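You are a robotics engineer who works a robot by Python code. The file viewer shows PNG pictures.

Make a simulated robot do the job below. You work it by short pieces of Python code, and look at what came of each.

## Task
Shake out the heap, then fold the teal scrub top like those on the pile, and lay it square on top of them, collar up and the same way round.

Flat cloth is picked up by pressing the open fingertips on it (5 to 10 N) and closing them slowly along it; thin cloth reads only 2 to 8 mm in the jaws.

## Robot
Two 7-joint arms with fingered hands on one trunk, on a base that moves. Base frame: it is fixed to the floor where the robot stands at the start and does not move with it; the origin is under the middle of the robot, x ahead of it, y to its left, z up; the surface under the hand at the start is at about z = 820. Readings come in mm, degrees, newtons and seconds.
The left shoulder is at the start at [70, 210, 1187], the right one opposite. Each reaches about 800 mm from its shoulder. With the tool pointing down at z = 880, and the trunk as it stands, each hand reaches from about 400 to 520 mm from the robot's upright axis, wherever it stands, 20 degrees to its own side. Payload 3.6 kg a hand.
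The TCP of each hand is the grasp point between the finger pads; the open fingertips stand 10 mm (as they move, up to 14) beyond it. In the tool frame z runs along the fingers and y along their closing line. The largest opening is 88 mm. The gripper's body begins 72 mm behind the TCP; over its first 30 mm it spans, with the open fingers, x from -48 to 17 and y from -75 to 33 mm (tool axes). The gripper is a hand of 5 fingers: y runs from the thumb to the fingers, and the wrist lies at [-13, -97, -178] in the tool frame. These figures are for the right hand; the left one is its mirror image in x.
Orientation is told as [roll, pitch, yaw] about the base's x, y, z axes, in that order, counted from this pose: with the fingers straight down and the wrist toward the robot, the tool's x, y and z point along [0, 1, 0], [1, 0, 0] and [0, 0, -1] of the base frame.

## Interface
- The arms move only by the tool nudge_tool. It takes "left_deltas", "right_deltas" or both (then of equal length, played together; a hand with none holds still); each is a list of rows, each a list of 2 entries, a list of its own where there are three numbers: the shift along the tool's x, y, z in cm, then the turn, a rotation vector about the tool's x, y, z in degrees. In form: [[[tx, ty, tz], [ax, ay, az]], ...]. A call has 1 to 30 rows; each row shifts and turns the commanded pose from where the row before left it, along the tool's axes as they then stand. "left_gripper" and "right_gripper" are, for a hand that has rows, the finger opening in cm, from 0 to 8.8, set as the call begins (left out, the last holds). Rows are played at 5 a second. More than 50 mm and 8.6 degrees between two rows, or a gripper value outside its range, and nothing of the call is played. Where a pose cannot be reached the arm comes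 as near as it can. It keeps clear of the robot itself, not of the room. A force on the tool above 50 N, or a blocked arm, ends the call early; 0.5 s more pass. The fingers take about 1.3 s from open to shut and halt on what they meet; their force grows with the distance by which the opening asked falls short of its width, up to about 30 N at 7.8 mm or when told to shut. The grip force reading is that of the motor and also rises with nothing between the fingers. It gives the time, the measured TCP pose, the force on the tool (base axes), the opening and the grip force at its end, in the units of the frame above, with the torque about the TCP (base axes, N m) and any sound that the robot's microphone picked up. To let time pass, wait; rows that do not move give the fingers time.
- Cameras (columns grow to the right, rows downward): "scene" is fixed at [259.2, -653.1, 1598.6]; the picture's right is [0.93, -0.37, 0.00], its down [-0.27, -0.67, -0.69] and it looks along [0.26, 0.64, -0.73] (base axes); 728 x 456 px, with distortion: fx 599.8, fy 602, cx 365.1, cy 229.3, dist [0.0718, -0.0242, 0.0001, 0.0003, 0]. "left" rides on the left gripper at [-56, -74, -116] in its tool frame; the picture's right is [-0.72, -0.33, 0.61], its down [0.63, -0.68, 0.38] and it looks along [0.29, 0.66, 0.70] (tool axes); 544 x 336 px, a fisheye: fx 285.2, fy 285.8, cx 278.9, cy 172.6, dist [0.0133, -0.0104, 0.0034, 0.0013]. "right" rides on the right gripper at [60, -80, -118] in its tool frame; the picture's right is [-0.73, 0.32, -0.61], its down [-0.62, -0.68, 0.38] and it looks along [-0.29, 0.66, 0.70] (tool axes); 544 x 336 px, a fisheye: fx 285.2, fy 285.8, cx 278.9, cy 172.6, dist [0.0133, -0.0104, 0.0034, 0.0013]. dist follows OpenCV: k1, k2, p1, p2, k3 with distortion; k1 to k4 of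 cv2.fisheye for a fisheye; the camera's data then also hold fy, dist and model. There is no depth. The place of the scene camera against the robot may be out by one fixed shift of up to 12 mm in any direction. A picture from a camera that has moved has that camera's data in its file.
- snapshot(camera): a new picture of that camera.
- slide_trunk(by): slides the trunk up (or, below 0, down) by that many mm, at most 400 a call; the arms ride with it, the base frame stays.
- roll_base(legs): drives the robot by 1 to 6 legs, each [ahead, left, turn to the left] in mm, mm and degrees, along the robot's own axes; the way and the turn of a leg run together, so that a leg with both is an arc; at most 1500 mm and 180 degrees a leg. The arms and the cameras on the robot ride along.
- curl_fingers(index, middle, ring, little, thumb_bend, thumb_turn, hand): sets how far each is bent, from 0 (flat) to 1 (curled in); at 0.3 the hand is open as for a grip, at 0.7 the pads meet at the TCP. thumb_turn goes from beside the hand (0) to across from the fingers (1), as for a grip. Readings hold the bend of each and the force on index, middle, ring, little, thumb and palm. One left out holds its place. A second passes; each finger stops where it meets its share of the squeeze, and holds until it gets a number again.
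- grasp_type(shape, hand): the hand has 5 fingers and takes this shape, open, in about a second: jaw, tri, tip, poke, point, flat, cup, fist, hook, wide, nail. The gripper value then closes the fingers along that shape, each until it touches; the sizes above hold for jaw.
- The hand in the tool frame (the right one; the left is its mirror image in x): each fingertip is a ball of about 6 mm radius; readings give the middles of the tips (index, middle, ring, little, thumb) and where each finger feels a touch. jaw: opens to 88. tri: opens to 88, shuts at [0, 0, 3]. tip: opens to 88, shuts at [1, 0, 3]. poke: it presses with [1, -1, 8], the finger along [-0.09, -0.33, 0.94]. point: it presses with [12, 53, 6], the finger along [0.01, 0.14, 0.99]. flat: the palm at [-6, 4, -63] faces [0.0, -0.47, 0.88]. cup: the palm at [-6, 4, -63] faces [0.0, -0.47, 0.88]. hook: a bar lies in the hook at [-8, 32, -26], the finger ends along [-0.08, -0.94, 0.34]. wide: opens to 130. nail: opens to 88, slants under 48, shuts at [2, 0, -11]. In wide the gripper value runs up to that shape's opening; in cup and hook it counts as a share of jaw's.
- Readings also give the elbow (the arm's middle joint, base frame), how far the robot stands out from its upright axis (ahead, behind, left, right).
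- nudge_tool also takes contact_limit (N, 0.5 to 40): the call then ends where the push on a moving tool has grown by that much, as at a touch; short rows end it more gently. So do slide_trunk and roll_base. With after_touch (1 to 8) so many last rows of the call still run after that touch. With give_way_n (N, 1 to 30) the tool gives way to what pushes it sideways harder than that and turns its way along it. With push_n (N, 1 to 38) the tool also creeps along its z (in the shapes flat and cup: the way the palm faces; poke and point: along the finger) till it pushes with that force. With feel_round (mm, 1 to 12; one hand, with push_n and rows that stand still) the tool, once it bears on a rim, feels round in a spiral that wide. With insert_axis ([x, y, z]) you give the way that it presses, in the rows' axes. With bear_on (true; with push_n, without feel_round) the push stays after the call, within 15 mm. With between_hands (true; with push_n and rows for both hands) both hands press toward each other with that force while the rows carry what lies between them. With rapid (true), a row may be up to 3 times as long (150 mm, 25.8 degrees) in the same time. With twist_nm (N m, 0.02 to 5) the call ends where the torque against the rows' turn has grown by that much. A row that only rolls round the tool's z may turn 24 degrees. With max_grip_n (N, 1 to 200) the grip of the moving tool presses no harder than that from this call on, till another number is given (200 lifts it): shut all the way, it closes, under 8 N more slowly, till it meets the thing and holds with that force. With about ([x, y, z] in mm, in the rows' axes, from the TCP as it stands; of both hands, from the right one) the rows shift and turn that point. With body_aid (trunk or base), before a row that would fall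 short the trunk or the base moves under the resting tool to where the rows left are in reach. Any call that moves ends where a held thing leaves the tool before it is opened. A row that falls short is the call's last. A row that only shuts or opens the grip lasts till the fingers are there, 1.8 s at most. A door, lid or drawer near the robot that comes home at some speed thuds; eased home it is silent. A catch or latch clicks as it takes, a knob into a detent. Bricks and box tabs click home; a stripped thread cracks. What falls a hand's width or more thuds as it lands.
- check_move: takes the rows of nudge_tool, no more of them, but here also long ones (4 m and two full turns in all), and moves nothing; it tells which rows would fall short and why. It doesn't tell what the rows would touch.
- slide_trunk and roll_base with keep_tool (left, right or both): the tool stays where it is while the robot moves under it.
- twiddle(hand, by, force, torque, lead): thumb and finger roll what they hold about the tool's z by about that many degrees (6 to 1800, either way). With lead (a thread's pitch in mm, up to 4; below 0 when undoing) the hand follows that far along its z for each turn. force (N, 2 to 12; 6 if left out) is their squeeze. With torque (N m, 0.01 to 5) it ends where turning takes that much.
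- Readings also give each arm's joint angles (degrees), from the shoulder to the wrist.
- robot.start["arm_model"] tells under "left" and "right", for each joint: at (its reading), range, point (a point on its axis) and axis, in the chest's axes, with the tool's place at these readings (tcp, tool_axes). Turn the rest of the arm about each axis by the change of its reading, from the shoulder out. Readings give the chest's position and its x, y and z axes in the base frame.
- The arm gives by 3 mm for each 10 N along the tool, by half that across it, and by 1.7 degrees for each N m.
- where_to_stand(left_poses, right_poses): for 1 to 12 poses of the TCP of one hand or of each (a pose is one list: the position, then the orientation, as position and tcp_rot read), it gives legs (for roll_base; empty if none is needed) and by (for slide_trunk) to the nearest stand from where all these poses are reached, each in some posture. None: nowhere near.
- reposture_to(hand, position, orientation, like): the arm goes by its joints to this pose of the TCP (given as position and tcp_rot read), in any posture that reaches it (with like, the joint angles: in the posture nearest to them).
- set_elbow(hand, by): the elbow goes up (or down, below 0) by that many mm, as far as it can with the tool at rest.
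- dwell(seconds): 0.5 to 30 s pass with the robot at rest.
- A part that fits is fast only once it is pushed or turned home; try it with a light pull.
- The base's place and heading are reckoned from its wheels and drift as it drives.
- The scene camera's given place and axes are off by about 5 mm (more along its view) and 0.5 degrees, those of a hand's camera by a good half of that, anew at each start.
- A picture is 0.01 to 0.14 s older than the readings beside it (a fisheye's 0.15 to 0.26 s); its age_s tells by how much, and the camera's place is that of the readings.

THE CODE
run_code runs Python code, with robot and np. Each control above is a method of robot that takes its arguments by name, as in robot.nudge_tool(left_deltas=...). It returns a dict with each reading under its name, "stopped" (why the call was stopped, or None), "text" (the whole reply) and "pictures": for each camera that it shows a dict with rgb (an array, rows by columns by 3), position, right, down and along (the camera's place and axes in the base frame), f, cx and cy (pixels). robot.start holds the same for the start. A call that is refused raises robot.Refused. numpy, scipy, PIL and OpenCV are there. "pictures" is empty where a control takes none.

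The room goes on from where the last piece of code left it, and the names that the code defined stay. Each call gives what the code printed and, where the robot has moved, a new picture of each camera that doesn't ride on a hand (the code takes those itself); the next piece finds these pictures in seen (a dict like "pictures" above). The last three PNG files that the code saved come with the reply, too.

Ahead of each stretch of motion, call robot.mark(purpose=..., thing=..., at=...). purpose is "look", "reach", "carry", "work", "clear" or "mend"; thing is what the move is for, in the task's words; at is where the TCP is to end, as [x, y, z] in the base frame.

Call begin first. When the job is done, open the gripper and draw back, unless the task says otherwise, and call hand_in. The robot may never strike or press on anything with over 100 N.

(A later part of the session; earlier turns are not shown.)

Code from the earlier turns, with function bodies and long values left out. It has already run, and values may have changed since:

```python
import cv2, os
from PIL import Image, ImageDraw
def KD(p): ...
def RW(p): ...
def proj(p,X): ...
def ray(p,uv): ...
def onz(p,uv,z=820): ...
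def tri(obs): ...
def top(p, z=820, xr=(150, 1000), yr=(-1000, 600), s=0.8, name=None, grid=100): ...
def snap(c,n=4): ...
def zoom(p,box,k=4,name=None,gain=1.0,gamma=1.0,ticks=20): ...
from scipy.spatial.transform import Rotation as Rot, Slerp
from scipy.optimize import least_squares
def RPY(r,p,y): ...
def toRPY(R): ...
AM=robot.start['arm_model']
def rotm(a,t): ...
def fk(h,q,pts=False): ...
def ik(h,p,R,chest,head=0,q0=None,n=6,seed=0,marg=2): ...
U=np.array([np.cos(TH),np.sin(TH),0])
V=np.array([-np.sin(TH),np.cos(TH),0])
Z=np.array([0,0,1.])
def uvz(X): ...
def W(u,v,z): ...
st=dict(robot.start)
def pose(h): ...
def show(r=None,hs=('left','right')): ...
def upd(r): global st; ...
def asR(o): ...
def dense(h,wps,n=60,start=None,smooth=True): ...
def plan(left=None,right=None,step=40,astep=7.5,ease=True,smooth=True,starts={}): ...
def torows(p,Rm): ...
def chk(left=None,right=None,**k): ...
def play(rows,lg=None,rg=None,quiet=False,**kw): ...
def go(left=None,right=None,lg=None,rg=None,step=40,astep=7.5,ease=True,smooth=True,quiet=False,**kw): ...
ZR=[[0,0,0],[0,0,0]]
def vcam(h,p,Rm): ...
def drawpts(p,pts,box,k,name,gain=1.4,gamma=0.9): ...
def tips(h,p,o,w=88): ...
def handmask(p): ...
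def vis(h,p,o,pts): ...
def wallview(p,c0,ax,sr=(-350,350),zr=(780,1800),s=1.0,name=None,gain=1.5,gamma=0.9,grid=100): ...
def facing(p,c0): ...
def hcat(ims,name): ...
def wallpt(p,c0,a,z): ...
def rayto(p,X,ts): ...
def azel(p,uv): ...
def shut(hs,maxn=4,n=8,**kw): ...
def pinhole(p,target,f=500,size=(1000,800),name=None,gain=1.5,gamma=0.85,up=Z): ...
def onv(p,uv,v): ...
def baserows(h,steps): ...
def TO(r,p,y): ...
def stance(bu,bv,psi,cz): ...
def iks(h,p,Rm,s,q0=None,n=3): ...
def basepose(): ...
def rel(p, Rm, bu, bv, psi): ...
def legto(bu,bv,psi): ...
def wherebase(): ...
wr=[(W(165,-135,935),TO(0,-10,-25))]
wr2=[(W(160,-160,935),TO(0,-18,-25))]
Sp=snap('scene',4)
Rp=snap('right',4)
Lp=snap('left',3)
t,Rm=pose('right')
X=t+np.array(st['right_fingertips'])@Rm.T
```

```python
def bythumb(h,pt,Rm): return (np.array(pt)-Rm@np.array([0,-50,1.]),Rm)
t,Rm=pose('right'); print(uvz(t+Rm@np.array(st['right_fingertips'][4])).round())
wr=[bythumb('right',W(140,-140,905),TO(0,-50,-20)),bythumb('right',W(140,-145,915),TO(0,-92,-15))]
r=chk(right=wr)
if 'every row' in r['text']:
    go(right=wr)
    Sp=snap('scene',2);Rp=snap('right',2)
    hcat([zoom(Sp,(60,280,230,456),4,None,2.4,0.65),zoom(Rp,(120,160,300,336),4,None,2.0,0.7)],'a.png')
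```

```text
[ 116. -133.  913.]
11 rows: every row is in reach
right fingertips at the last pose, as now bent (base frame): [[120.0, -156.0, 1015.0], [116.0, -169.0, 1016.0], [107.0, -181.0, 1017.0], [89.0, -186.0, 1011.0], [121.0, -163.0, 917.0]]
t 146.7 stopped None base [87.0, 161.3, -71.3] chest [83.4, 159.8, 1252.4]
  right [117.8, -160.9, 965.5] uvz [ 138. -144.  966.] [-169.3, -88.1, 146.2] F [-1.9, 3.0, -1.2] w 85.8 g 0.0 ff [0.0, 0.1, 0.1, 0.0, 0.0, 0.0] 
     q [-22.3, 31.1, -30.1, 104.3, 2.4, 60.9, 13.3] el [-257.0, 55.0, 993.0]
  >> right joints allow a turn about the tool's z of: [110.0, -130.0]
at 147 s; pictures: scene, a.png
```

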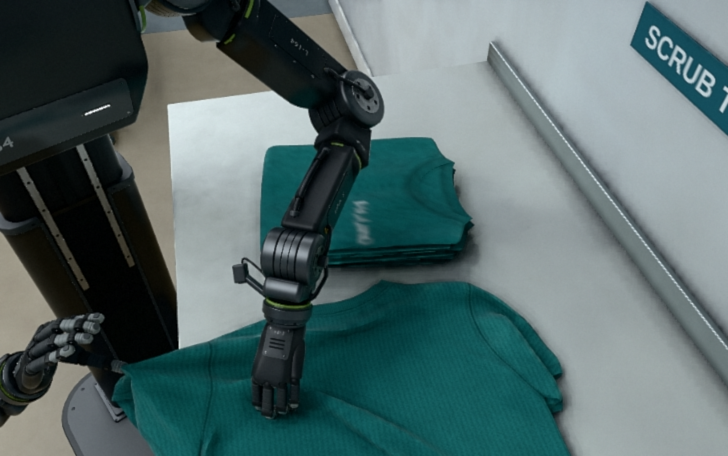

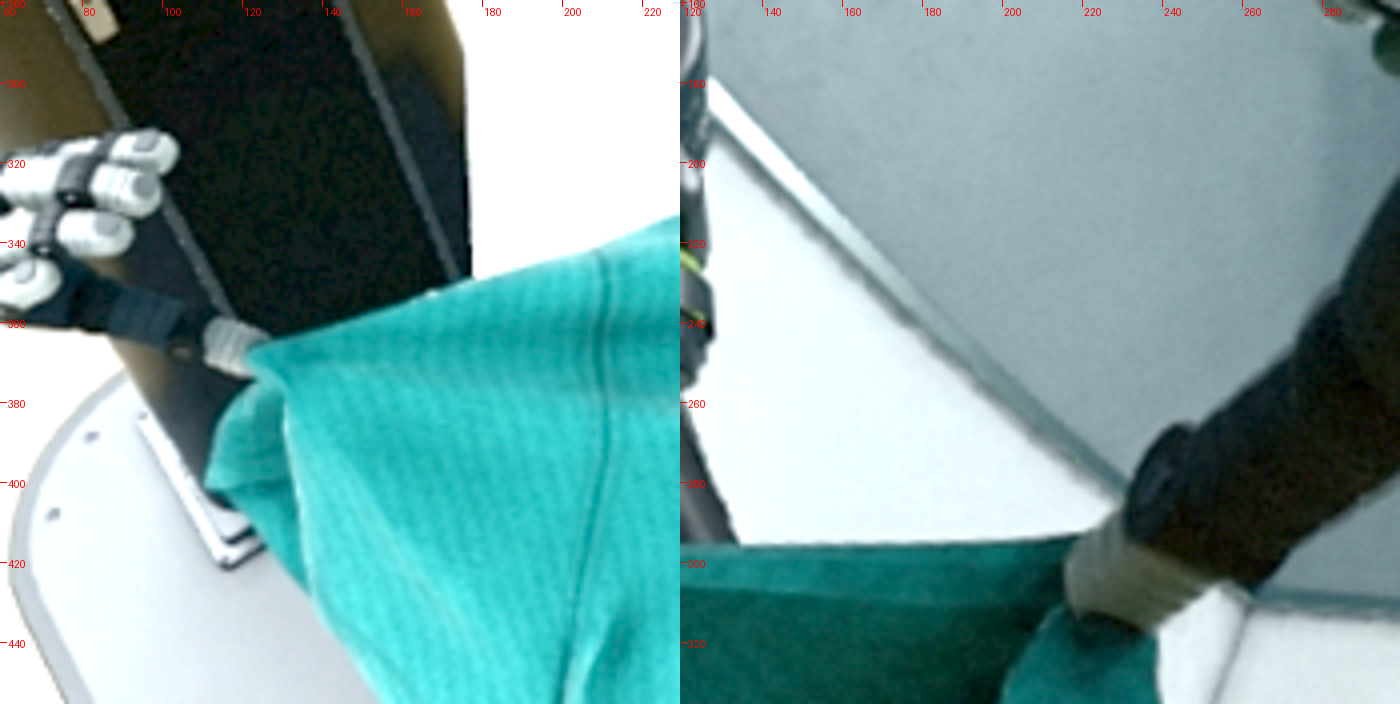

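```python
play({'left':[ZR]*4},push_n=15,bear_on=True)
wr=[bythumb('right',W(85,-140,930),TO(0,-88,-15))]
r=chk(right=wr,step=8)
if 'every row' in r['text']:
    go(right=wr,step=8,contact_limit=10)
    show(hs=('left',))
    Sp=snap('scene',2);Rp=snap('right',2)
    hcat([zoom(Sp,(40,280,230,456),4,None,2.4,0.65),zoom(Rp,(120,160,300,336),4,None,2.0,0.7)],'a.png')
```

```text
t 148.6 stopped None base [87.0, 161.3, -71.3] chest [83.0, 160.5, 1252.4]
  left [293.1, -212.6, 830.2] uvz [ 319. -171.  830.] [-0.1, -0.4, -122.9] F [-0.4, -1.0, 15.0] w 42.0 g 1.0 ff [0.1, 0.0, 0.0, 0.0, 0.1, 0.0] 
     q [25.1, 40.9, -57.6, 110.1, 39.7, -51.5, 4.9] el [516.0, 107.0, 1035.0]
  >> left joints allow a turn about the tool's z of: [190.0, -70.0]
8 rows: every row is in reach
right fingertips at the last pose, as now bent (base frame): [[72.0, -148.0, 1029.0], [67.0, -161.0, 1030.0], [59.0, -173.0, 1031.0], [39.0, -179.0, 1027.0], [65.0, -151.0, 929.0]]
t 152.2 stopped None base [87.0, 161.3, -71.3] chest [82.2, 160.7, 1252.4]
  right [66.4, -151.2, 979.3] uvz [  86. -141.  979.] [0.3, -88.0, -22.8] F [-0.4, 0.0, 0.3] w 82.4 g 0.0 ff [0.0, 0.1, 0.0, 0.0, 0.1, 0.0] 
     q [-31.4, 40.3, -23.9, 111.9, 6.1, 60.3, 14.1] el [-306.0, 63.0, 1033.0]
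  >> right joints allow a turn about the tool's z of: [100.0, -140.0]
t 152.2 stopped None base [87.0, 161.3, -71.3] chest [82.2, 160.7, 1252.4]
  left [292.3, -212.1, 830.4] uvz [ 318. -171.  830.] [-0.2, 0.0, -122.9] F [-1.7, -0.8, 15.4] w 39.8 g 0.4 ff [0.0, 0.0, 0.0, 0.1, 0.0, 0.1] 
     q [25.3, 40.8, -57.6, 110.1, 39.8, -52.0, 5.0] el [516.0, 107.0, 1035.0]
  >> right joints allow a turn about the tool's z of: [100.0, -140.0]
at 152 s; pictures: scene, a.png
```

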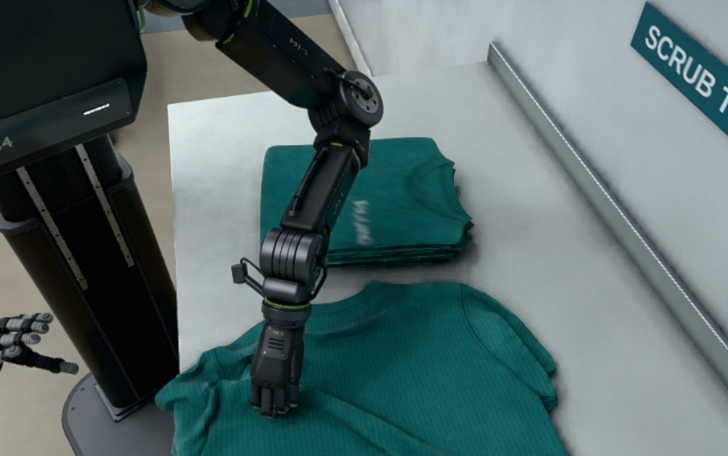

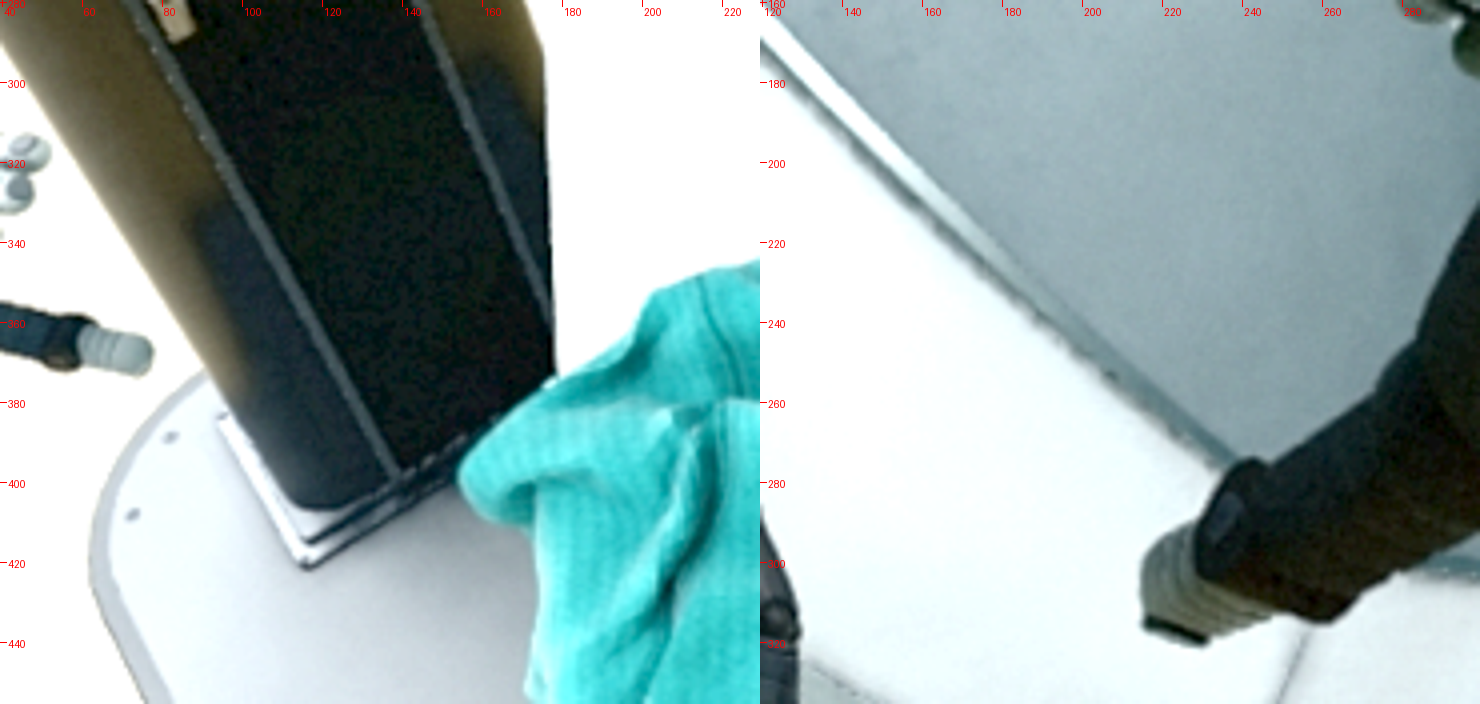

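```python
robot.mark(purpose="clear",thing="scrub top laid face down",at=W(330,-165,880).round().tolist())
go(left=[(W(320,-170,880),None)],lg=7.0,step=18)
Lp=snap('left',1); zoom(Lp,(0,0,544,336),2,'a.png',1.5,.8)
```

```text
t 153.6 stopped None base [87.0, 161.3, -71.3] chest [83.5, 159.2, 1252.3]
  left [296.2, -211.3, 874.1] uvz [ 322. -170.  874.] [-0.3, -0.1, -122.9] F [-0.1, 0.1, -0.4] w 70.8 g 0.0 ff [0.0, 0.1, 0.0, 0.0, 0.0, 0.0] 
     q [27.9, 43.2, -55.5, 116.8, 42.7, -57.8, 7.4] el [528.0, 104.0, 1048.0]
  >> left joints allow a turn about the tool's z of: [190.0, -40.0]
at 154 s; pictures: scene, a.png
```

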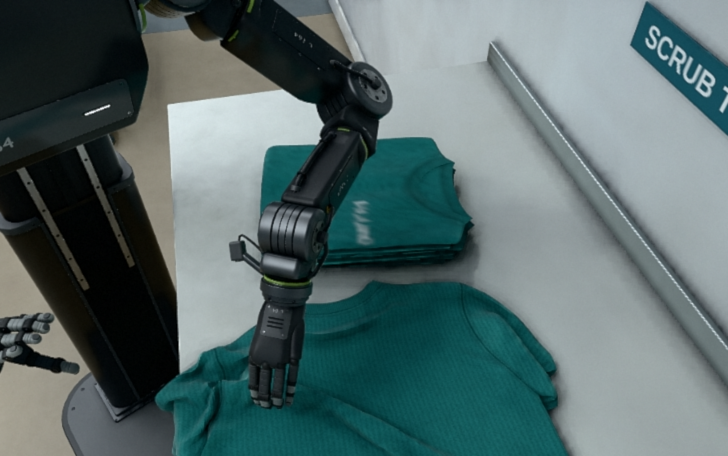

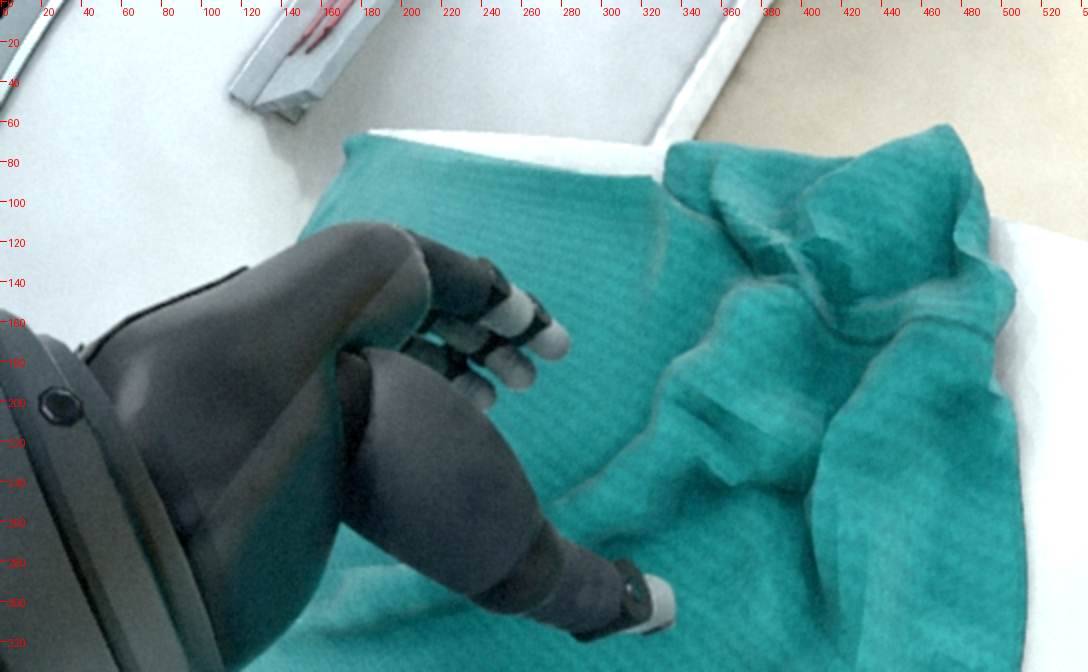

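```python
def RB(x,y,z,r=0,p=0,yw=0):
    b,hd=basepose(); return (b+rotm([0,0,1],np.radians(hd))@np.array([x,y,z],float),RPY(r,p,yw+hd))
pts=np.array([W(u,v,822) for u in range(230,780,50) for v in range(-700,-50,50)])
for a in [(480,200,1130,0,-10,0),(440,220,1150,0,0,-10),(400,250,1150,0,0,-20),(420,260,1120,0,0,-30)]:
    print(a,vis('left',*RB(*a),pts).mean().round(2))
# view of the right camera from the coming stand
for a in [(430,-230,1130,0,0,0),(380,-260,1130,0,0,10),(400,-300,1120,0,0,20),(360,-300,1120,0,0,30)]:
    p=W(40+a[0],-370+a[1],a[2]); print(a,vis('right',p,TO(*a[3:]),pts).mean().round(2))
```

```text
(480, 200, 1130, 0, -10, 0) 0.8
(440, 220, 1150, 0, 0, -10) 0.85
(400, 250, 1150, 0, 0, -20) 0.79
(420, 260, 1120, 0, 0, -30) 0.7
(430, -230, 1130, 0, 0, 0) 0.57
(380, -260, 1130, 0, 0, 10) 0.71
(400, -300, 1120, 0, 0, 20) 0.7
(360, -300, 1120, 0, 0, 30) 0.86
at 154 s; pictures: none, as the robot has not moved
```

```python
wl=[RB(440,220,1140,0,0,-10)]; wr=[RB(340,-200,1060,0,-45,30),RB(390,-290,1120,0,-5,22)]
r=chk(left=wl,right=wr)
if 'every row' in r['text']:
    go(left=wl,right=wr,lg=8.0)
    LA=snap('left',3); SA=snap('scene',3)
    zoom(LA,(0,0,544,336),2,'a.png',1.4,.85)
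def ttop(p,z=824,ur=(130,900),vr=(-760,60),s=1.3,name=None,grid=50,gain=1.5,gamma=0.85,off=(0,0),pts=None):
    Wd=int((vr[1]-vr[0])*s);H=int((ur[1]-ur[0])*s)
    vv,uu=np.meshgrid(vr[1]-np.arange(Wd)/s,ur[1]-np.arange(H)/s)
    X=(uu.ravel()-off[0])[:,None]*U+(vv.ravel()-off[1])[:,None]*V+z*Z
    uv=proj(p,X).astype(np.float32)
    im=cv2.remap(p['rgb'],uv[:,0].reshape(H,Wd),uv[:,1].reshape(H,Wd),cv2.INTER_CUBIC)
    im=Image.fromarray((np.clip(im/255*gain,0,1)**gamma*255).astype(np.uint8));d=ImageDraw.Draw(im,'RGBA')
    if grid:
        for x in range(int(np.ceil(ur[0]/grid))*grid,ur[1],grid):
            y=(ur[1]-x)*s; d.line([(0,y),(Wd,y)],fill=(255,255,0,70 if x%100==0 else 30)); d.text((2,y),str(x),fill=(255,40,40,255))
        for x in range(int(np.ceil(vr[0]/grid))*grid,vr[1],grid):
            y=(vr[1]-x)*s; d.line([(y,0),(y,H)],fill=(255,255,0,70 if x%100==0 else 30)); d.text((y+2,2),str(x),fill=(255,40,40,255))
    if pts is not None:
        for a in pts:
            x,y=(vr[1]-a[1])*s,(ur[1]-a[0])*s; d.ellipse([x-4,y-4,x+4,y+4],outline=(255,0,0,255))
    if name: im.save(name)
    return im
ttop(LA,name='b.png'); ttop(SA,vr=(-420,360),name='c.png')
```

```text
13 rows: right hand would fall short: row 6, 7, 8, 9, 10, 11, 12, 13 (row 6: joint 4 at its end (1 is at the shoulder); short by 19.0 mm and 7.0 degrees; another posture of the arm reaches the last pose; with body_aid the robot looks for a place from which the rows are in reach)
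left fingertips at the last pose, as now bent (base frame): [[437.0, -225.0, 1136.0], [451.0, -223.0, 1136.0], [465.0, -221.0, 1140.0], [478.0, -219.0, 1153.0], [430.0, -142.0, 1137.0]]
right fingertips at the last pose, as now bent (base frame): [[-28.0, -334.0, 1123.0], [-38.0, -344.0, 1122.0], [-48.0, -354.0, 1125.0], [-62.0, -358.0, 1141.0], [-96.0, -262.0, 1115.0]]
Traceback (most recent call last):
  File "code64", line 25, in <module>
    ttop(LA,name='b.png'); ttop(SA,vr=(-420,360),name='c.png')
         ^^
NameError: name 'LA' is not defined
at 154 s; pictures: scene
```

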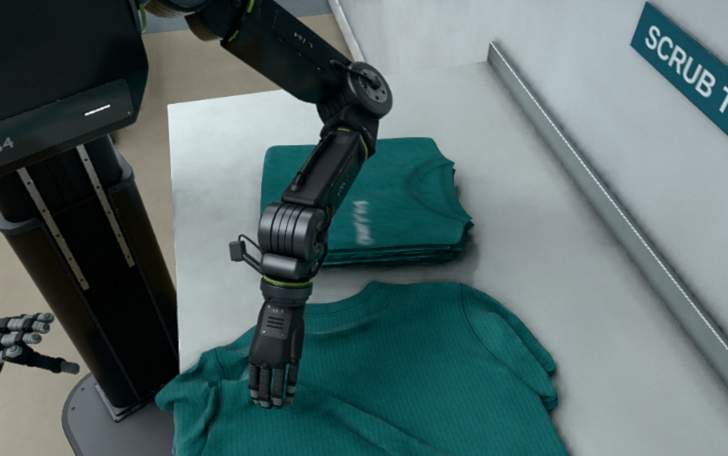

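```python
wl=[RB(440,220,1140,0,0,-10)]; wr=[RB(390,-200,1020,0,-45,30),RB(450,-290,1080,0,-8,22)]
r=chk(left=wl,right=wr)
if 'every row' in r['text']:
    go(left=wl,right=wr,lg=8.0)
    LA=snap('left',3); SA=snap('scene',3)
    zoom(LA,(0,0,544,336),2,'a.png',1.4,.85)
    ttop(LA,name='b.png'); ttop(SA,vr=(-420,360),name='c.png')
```

```text
13 rows: every row is in reach
left fingertips at the last pose, as now bent (base frame): [[438.0, -225.0, 1136.0], [452.0, -223.0, 1136.0], [465.0, -221.0, 1140.0], [478.0, -219.0, 1153.0], [430.0, -142.0, 1137.0]]
right fingertips at the last pose, as now bent (base frame): [[-9.0, -391.0, 1085.0], [-19.0, -401.0, 1084.0], [-29.0, -410.0, 1087.0], [-43.0, -414.0, 1102.0], [-77.0, -320.0, 1072.0]]
t 157.6 stopped None base [87.0, 161.3, -71.3] chest [83.6, 158.5, 1252.6]
  left [436.1, -183.2, 1139.7] uvz [ 457. -123. 1140.] [0.1, -0.1, -81.5] F [1.8, 1.3, -1.1] w 80.8 g 0.2 ff [0.0, 0.0, 0.0, 0.1, 0.0, 0.0] 
     q [82.2, 71.8, -66.7, 134.7, 70.1, -80.1, 52.4] el [612.0, 138.0, 1248.0]
  right [-44.3, -356.7, 1079.6] uvz [   4. -359. 1080.] [0.0, -8.1, -49.2] F [3.9, -2.6, -0.9] w 82.4 g 0.1 ff [0.0, 0.0, 0.0, 0.0, 0.0, 0.1] 
     q [-20.9, 92.6, 17.6, 131.1, 69.2, -44.3, 29.2] el [-372.0, -104.0, 1264.0]
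  >> left joints allow a turn about the tool's z of: [120.0, -90.0] | right joints allow a turn about the tool's z of: [130.0, -140.0]
at 158 s; pictures: scene, a.png, b.png, c.png
```

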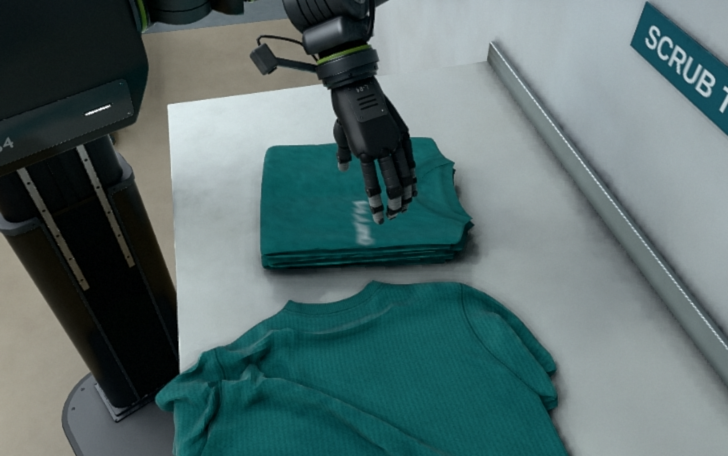

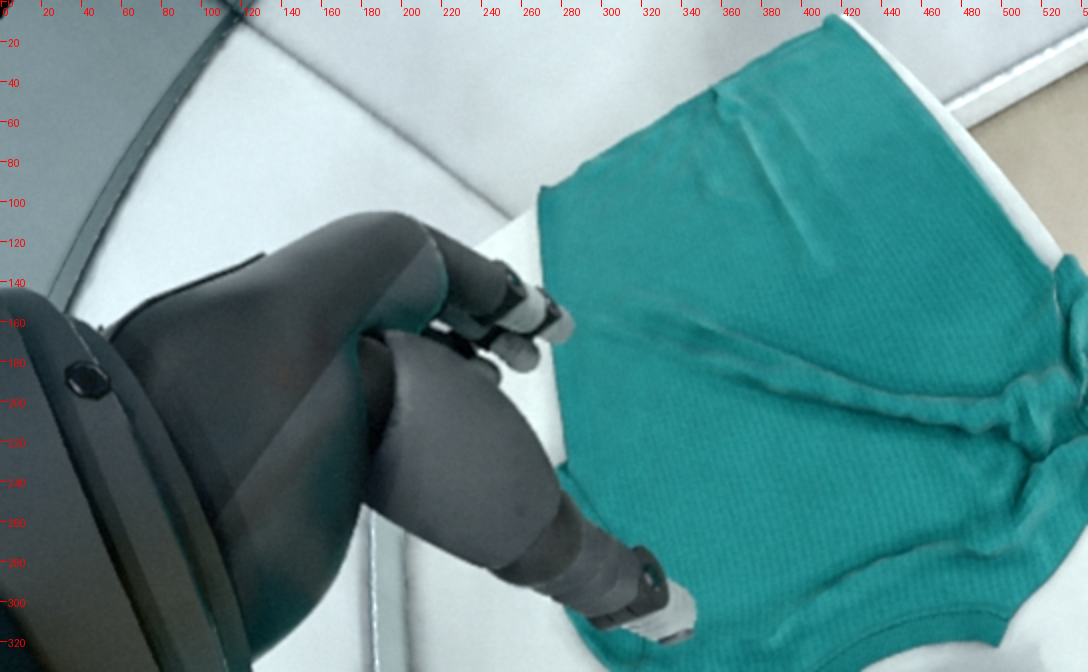

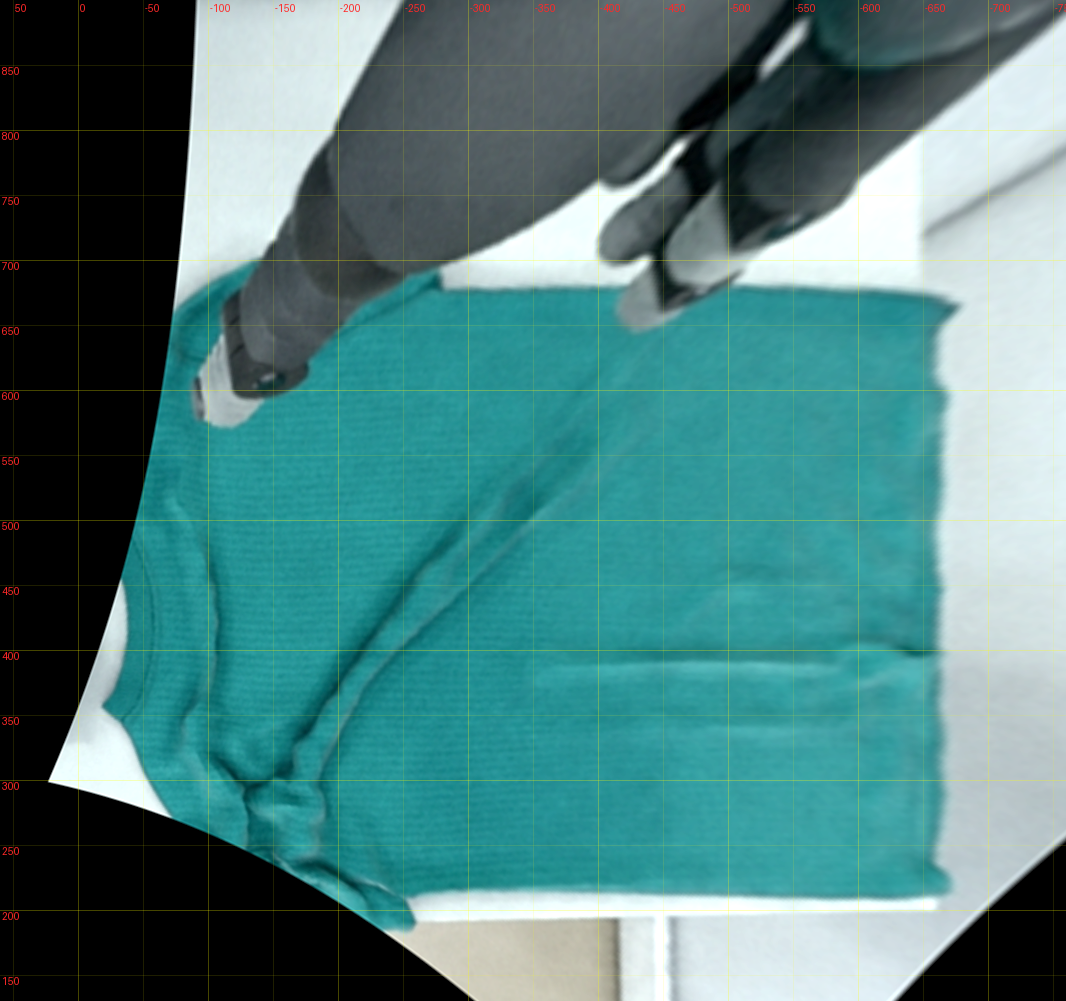

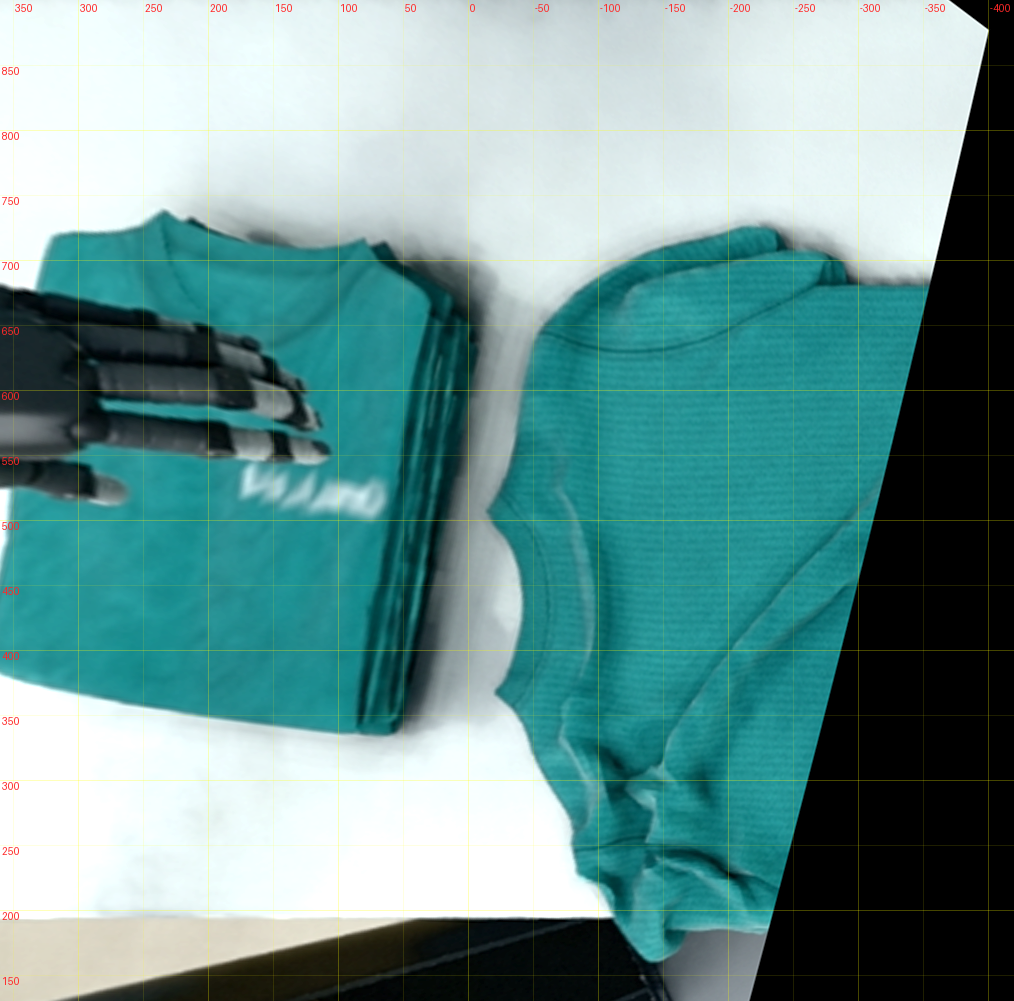

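```python
for bu,cz in ((-30,1250),(-60,1220),(-20,1180)):
    print('---',bu,cz); s=stance(bu,-370,0,cz)
    for nm,h,p,o in (('near sleeve','left',W(180,-130,835),(0,0,0)),('near hem','right',W(230,-630,830),(0,0,0)),('near sl end','left',W(460,-110,850),(0,20,0)),('near hem end','right',W(392,-630,845),(0,20,0)),
                     ('far sleeve','left',W(690,-150,830),(0,0,0)),('far hem','right',W(660,-630,830),(0,0,0)),('far end','left',W(440,-110,855),(0,-30,0))):
        print(nm,iks(h,p,TO(*o),s,n=4))
```

```text
--- -30 1250
near sleeve e5 q[55, 72, -138, 142, -30, -74, 114] el[118, 128, 1166] wr[113, 255, -243]
near hem e0 q[-16, 77, -50, 138, -16, -57, 90] el[31, -872, 1158] wr[163, -273, -242]
near sl end e0 q[58, 54, -83, 96, 56, -62, 49] el[211, 74, 1144] wr[460, 273, -200]
near hem end e0 q[45, 62, -74, 110, 47, -64, 55] el[162, -836, 1137] wr[392, -273, -205]
far sleeve e4 q[63, 6, -56, 11, 51, -32, 6] el[320, -147, 1126] wr[618, 232, -242]
far hem e0 q[49, 18, -34, 40, 31, -45, 9] el[279, -656, 1075] wr[593, -273, -242]
far end e0 q[-11, 44, -23, 114, -26, -36, 69] el[19, 46, 1020] wr[297, 273, -289]
--- -60 1220
near sleeve e25 q[70, 73, -145, 142, -24, -67, 114] el[98, 131, 1161] wr[147, 265, -232]
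near hem e0 q[-19, 77, -37, 141, -4, -58, 82] el[1, -873, 1131] wr[193, -273, -212]
near sl end e0 q[68, 52, -89, 92, 63, -61, 47] el[204, 66, 1139] wr[490, 273, -170]
near hem end e0 q[56, 61, -81, 108, 54, -65, 53] el[155, -833, 1128] wr[422, -273, -175]
far sleeve e18 q[65, 5, -33, 11, 30, -34, 3] el[296, -148, 1111] wr[630, 231, -212]
far hem e0 q[62, 14, -47, 22, 46, -39, 4] el[284, -632, 1095] wr[623, -273, -212]
far end e0 q[-6, 43, -22, 115, -15, -39, 58] el[11, 42, 985] wr[327, 273, -259]
--- -20 1180
near sleeve e65 q[58, 86, -145, 142, -50, -59, 121] el[67, 147, 1139] wr[86, 298, -234]
near hem e42 q[81, 92, -145, 142, -16, -46, 99] el[51, -885, 1157] wr[167, -308, -206]
near sl end e0 q[74, 60, -94, 106, 63, -65, 53] el[221, 92, 1128] wr[450, 273, -130]
near hem end e0 q[54, 68, -75, 120, 55, -70, 56] el[166, -852, 1104] wr[382, -273, -135]
far sleeve e0 q[59, 21, -54, 47, 40, -51, 23] el[310, -71, 1044] wr[613, 233, -172]
far hem e0 q[53, 30, -49, 60, 40, -54, 23] el[280, -713, 1029] wr[583, -273, -172]
far end e0 q[-14, 48, -16, 128, -14, -45, 59] el[23, 64, 967] wr[287, 273, -219]
at 158 s; pictures: none, as the robot has not moved
```

```python
robot.mark(purpose="reach",thing="near sleeve and hem corner of the scrub top",at=W(190,-135,835).round().tolist())
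r=upd(robot.roll_base(legs=[legto(-125,-370,0)])); show(r); print(wherebase())
LB=snap('left',3); RBp=snap('right',3); SB=snap('scene',3)
ttop(LB,name='a.png',ur=(80,800)); ttop(RBp,name='b.png',ur=(80,800))
```

```text
t 161.3 stopped None base [-176.0, -353.8, -9.0] chest [-176.3, -354.0, 1252.6]
  left [290.4, -201.1, 1139.2] uvz [ 315. -160. 1139.] [0.1, -0.1, -19.2] F [-0.8, 1.8, -1.5] w 80.8 g 0.1 ff [0.1, 0.1, 0.0, 0.0, 0.0, 0.0] 
     q [82.2, 71.8, -66.7, 134.7, 70.1, -80.1, 52.4] el [88.0, 103.0, 1248.0]
  right [220.4, -707.0, 1079.9] uvz [ 313. -671. 1080.] [-0.1, -8.1, 13.1] F [3.9, 1.5, -1.1] w 82.4 g 0.1 ff [0.0, 0.1, 0.2, 0.0, 0.0, 0.0] 
     q [-20.9, 92.6, 17.6, 131.1, 69.3, -44.3, 29.1] el [-156.0, -880.0, 1264.0]
  >> cut short: leg 1
([-127.0, -374.0], -1.3)
at 161 s; pictures: scene, a.png, b.png
```

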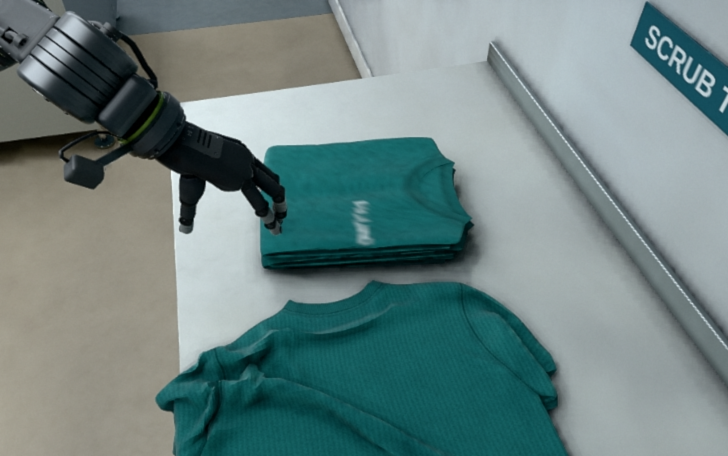

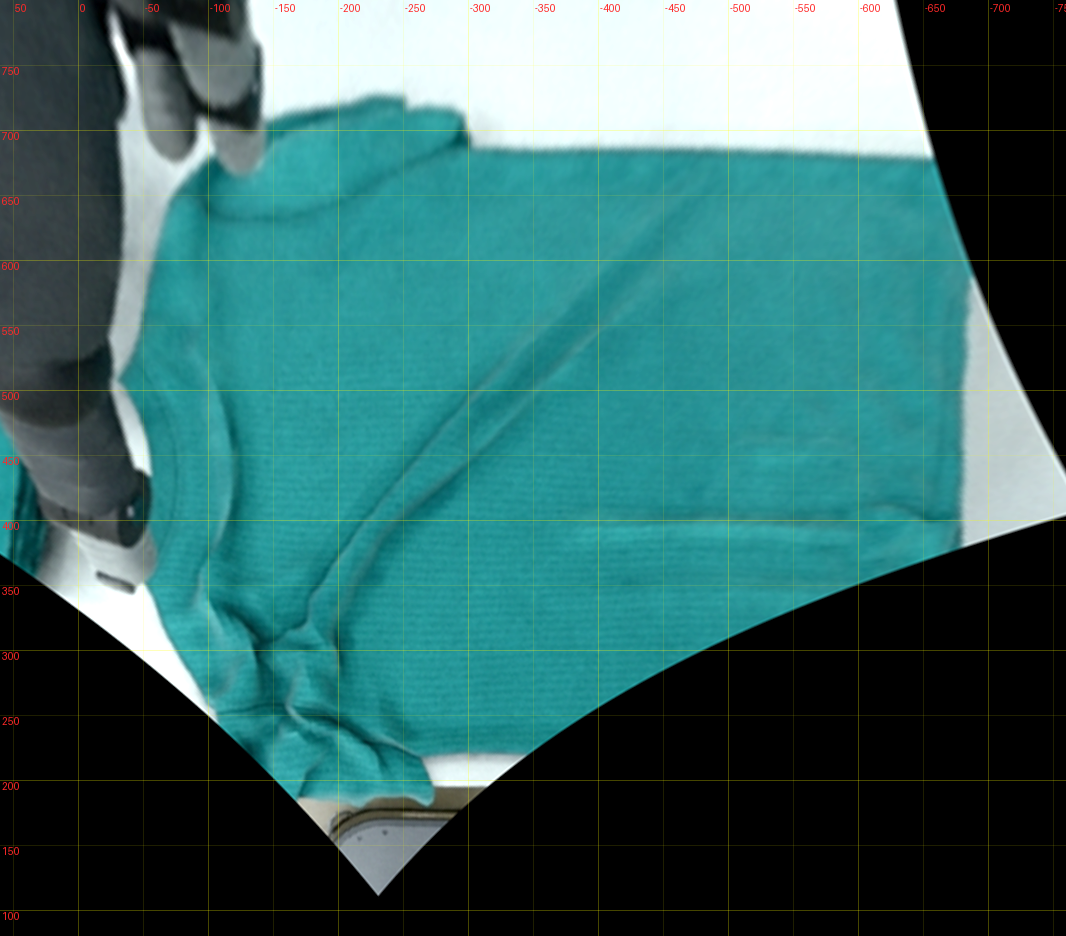

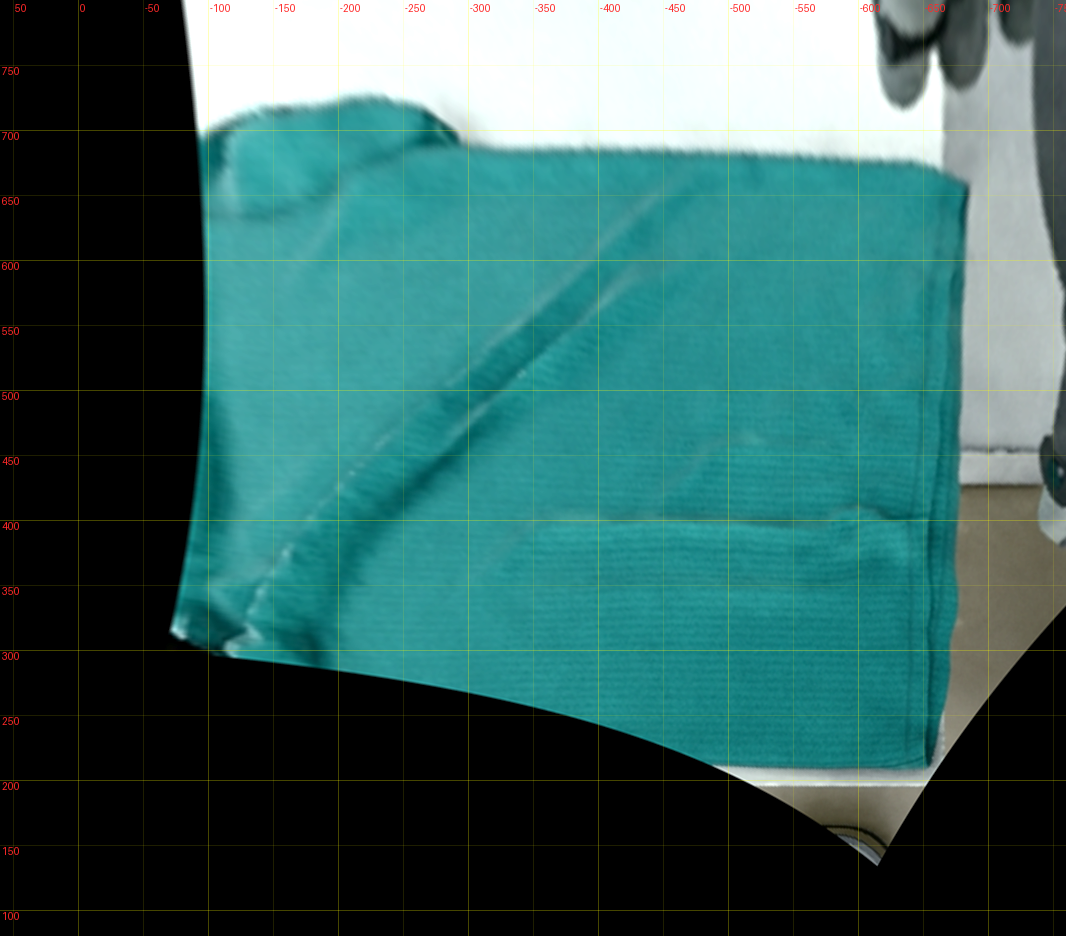

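```python
wl=[(W(175,-135,935),TO(0,0,-5))]; wr=[(W(226,-622,880),TO(0,0,0))]
r=chk(left=wl,right=wr)
if 'every row' in r['text']:
    go(left=wl,right=wr,lg=5.5,rg=4.2)
    L1=snap('left',2); R1=snap('right',2); S1=snap('scene',2)
    zoom(L1,(200,60,544,336),3,'a.png',1.5,.8); 
    drawpts(R1,tips('right',W(228,-622,830),TO(0,0,0),42),(60,60,400,336),3,'b.png')
```

```text
8 rows: left hand would fall short: row 3, 4, 5, 6, 7, 8 (row 3: joint 4 at its end (1 is at the shoulder); short by 21.0 mm and 1.0 degrees; the last pose is in reach with the trunk moved by 100.0 mm; with body_aid the robot looks for a place from which the rows are in reach)
right hand would fall short: row 8 (row 8: joint 1, 2 at its end (1 is at the shoulder); short by 9.0 mm and 1.0 degrees; another posture of the arm reaches the last pose; with body_aid the robot looks for a place from which the rows are in reach)
left fingertips at the last pose, as now bent (base frame): [[199.0, -173.0, 932.0], [203.0, -159.0, 932.0], [206.0, -145.0, 936.0], [207.0, -133.0, 950.0], [110.0, -148.0, 934.0]]
right fingertips at the last pose, as now bent (base frame): [[190.0, -649.0, 878.0], [189.0, -663.0, 877.0], [188.0, -677.0, 880.0], [182.0, -690.0, 896.0], [91.0, -641.0, 879.0]]
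at 161 s; pictures: scene
```

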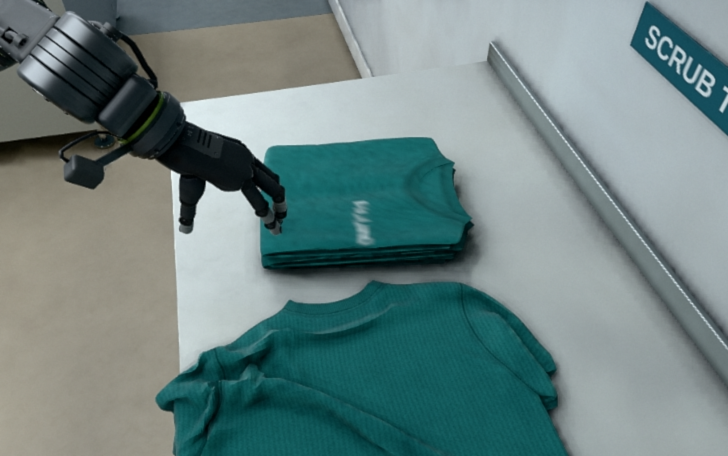

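```python
r=upd(robot.slide_trunk(by=75,keep_tool='both')); show(r)
wl=[(W(260,-148,1000),TO(0,0,-8)),(W(180,-137,925),TO(0,0,-5))]; wr=[(W(280,-640,950),TO(0,-4,8)),(W(228,-622,875),TO(0,0,0))]
r=chk(left=wl,right=wr)
if 'every row' in r['text']:
    go(left=wl,right=wr,lg=5.5,rg=4.2)
    L1=snap('left',2); R1=snap('right',2); S1=snap('scene',2)
    zoom(L1,(200,60,544,336),3,'a.png',1.5,.8); 
    drawpts(R1,tips('right',W(228,-622,830),TO(0,0,0),42),(60,60,400,336),3,'b.png')
```

```text
t 163.0 stopped None base [-176.1, -353.7, -9.0] chest [-176.2, -354.8, 1328.1]
  left [290.5, -202.1, 1138.9] uvz [ 315. -161. 1139.] [0.1, -0.1, -19.2] F [-0.3, 1.3, -1.0] w 80.8 g 0.1 ff [0.0, 0.1, 0.0, 0.0, 0.1, 0.1] 
     q [73.0, 73.4, -74.0, 136.2, 56.2, -71.0, 56.2] el [79.0, 108.0, 1303.0]
  right [220.5, -707.6, 1079.4] uvz [ 313. -672. 1079.] [-0.1, -8.1, 13.1] F [4.3, 2.5, -0.6] w 82.4 g 0.1 ff [0.0, 0.0, 0.0, 0.0, 0.0, 0.1] 
     q [-39.4, 99.3, 17.4, 128.4, 47.8, -29.5, 46.4] el [-132.0, -879.0, 1355.0]
8 rows: right hand would fall short: row 5, 6, 7, 8 (row 5: joint 1, 2 at its end (1 is at the shoulder); short by 19.0 mm and 2.0 degrees; another posture of the arm reaches the last pose; with body_aid the robot looks for a place from which the rows are in reach)
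left fingertips at the last pose, as now bent (base frame): [[204.0, -175.0, 923.0], [207.0, -161.0, 922.0], [210.0, -147.0, 926.0], [212.0, -134.0, 940.0], [115.0, -149.0, 924.0]]
right fingertips at the last pose, as now bent (base frame): [[192.0, -649.0, 873.0], [191.0, -663.0, 872.0], [190.0, -677.0, 875.0], [184.0, -689.0, 891.0], [93.0, -640.0, 875.0]]
at 163 s; pictures: scene
```

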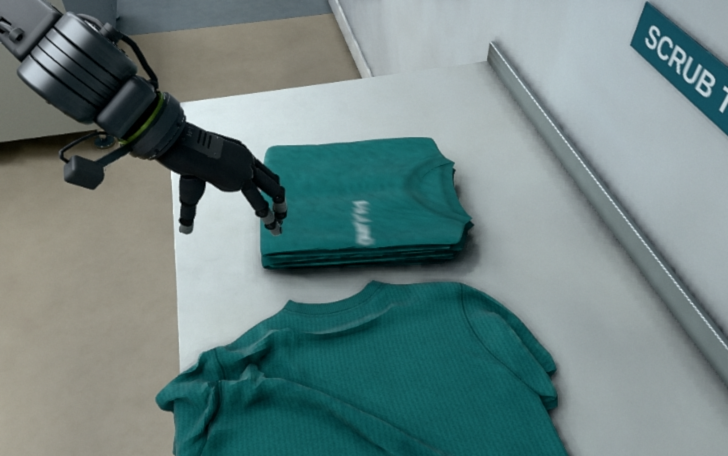

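```python
def chestR(): return np.array(st['chest position']),np.array(st['chest axes']).T
def ik_now(h,p,Rm,q0,w=0.05):
    ch,Rc=chestR(); pl=Rc.T@(np.array(p)-ch); Rl=Rc.T@Rm; rg=np.array(AM[h]['range']); q0=np.array(q0,float)
    def f(q):
        a,B=fk(h,q); return np.r_[a-pl,Rot.from_matrix(B@Rl.T).as_rotvec()*200,w*(q-q0)]
    s=least_squares(f,np.clip(q0,rg[:,0]+3,rg[:,1]-3),bounds=(rg[:,0]+2,rg[:,1]-2)); return np.linalg.norm(s.fun[:6]),s.x
def jpath(h,q):
    ch,Rc=chestR(); q0=np.array(st[h+'_joint angles'])
    for a in np.linspace(0,1,6):
        p,Rm,PP=fk(h,q0+(q-q0)*a,True); print('  tcp',uvz(ch+Rc@p).round(),'el',uvz(ch+Rc@PP[3]).round(),'wr',uvz(ch+Rc@PP[5]).round())
pr=W(232,-622,905); e,q=ik_now('right',pr,TO(0,0,0),[5,50,-35,125,5,-60,55]); print(e,q.round()); jpath('right',q)
```

```text
0.016698721514579108 [ -7.  58. -36. 127.   7. -59.  60.]
  tcp [ 312. -670. 1081.] el [ -12. -887. 1356.] wr [ 203. -724. 1243.]
  tcp [ 291. -707. 1042.] el [ -42. -892. 1321.] wr [ 182. -740. 1210.]
  tcp [ 269. -719. 1000.] el [ -63. -889. 1280.] wr [ 164. -738. 1173.]
  tcp [ 250. -706.  960.] el [ -74. -878. 1235.] wr [ 150. -719. 1136.]
  tcp [ 238. -673.  927.] el [ -75. -860. 1191.] wr [ 141. -683. 1105.]
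  tcp [ 232. -622.  905.] el [ -67. -836. 1150.] wr [ 135. -635. 1083.]
at 163 s; pictures: none, as the robot has not moved
```

```python
r=upd(robot.reposture_to(hand='right',position=pr.round(1).tolist(),orientation=[0,0,-7.7],like=q.round(1).tolist())); show(r,('right',))
wr=[(W(230,-622,872),TO(0,0,0))]
r=chk(left=wl,right=wr)
if 'every row' in r['text']:
    go(left=wl,right=wr,lg=5.5,rg=4.2)
    L1=snap('left',2); R1=snap('right',2); S1=snap('scene',2)
    zoom(L1,(200,60,544,336),3,'a.png',1.5,.8); 
    drawpts(R1,tips('right',W(228,-622,830),TO(0,0,0),42),(60,60,400,336),3,'b.png')
```

```text
t 165.2 stopped None base [-176.1, -353.7, -9.0] chest [-176.5, -354.2, 1327.7]
  right [146.1, -647.2, 904.8] uvz [ 231. -622.  905.] [-0.1, 0.1, -7.7] F [3.5, 3.0, -1.4] w 82.4 g 0.1 ff [0.0, 0.0, 0.1, 0.0, 0.0, 0.1] 
     q [-7.9, 57.0, -34.3, 127.3, 6.6, -59.6, 58.8] el [-182.0, -818.0, 1146.0]
8 rows: every row is in reach
left fingertips at the last pose, as now bent (base frame): [[204.0, -175.0, 922.0], [207.0, -161.0, 921.0], [210.0, -148.0, 925.0], [212.0, -135.0, 939.0], [115.0, -150.0, 923.0]]
right fingertips at the last pose, as now bent (base frame): [[194.0, -649.0, 870.0], [193.0, -663.0, 869.0], [193.0, -677.0, 872.0], [187.0, -689.0, 888.0], [96.0, -641.0, 871.0]]
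t 167.4 stopped None base [-176.1, -353.7, -9.0] chest [-177.0, -354.2, 1327.8]
  left [160.2, -160.0, 924.8] uvz [ 180. -137.  925.] [0.0, -0.1, -12.7] F [0.0, 1.7, -0.5] w 54.0 g 0.1 ff [0.2, 0.0, 0.1, 0.0, 0.0, 0.1] 
     q [33.1, 77.3, -91.9, 138.1, -6.9, -58.8, 90.8] el [20.0, 124.0, 1247.0]
  right [145.3, -647.2, 872.2] uvz [ 231. -622.  872.] [0.0, 0.1, -7.7] F [3.8, 2.7, -1.2] w 42.2 g 0.0 ff [0.0, 0.0, 0.0, 0.1, 0.0, 0.0] 
     q [-8.7, 53.7, -35.7, 121.4, 3.2, -55.3, 58.4] el [-185.0, -806.0, 1131.0]
  >> left joints allow a turn about the tool's z of: [40.0, -20.0] | right joints allow a turn about the tool's z of: [30.0, -50.0]
at 167 s; pictures: scene, a.png, b.png
```

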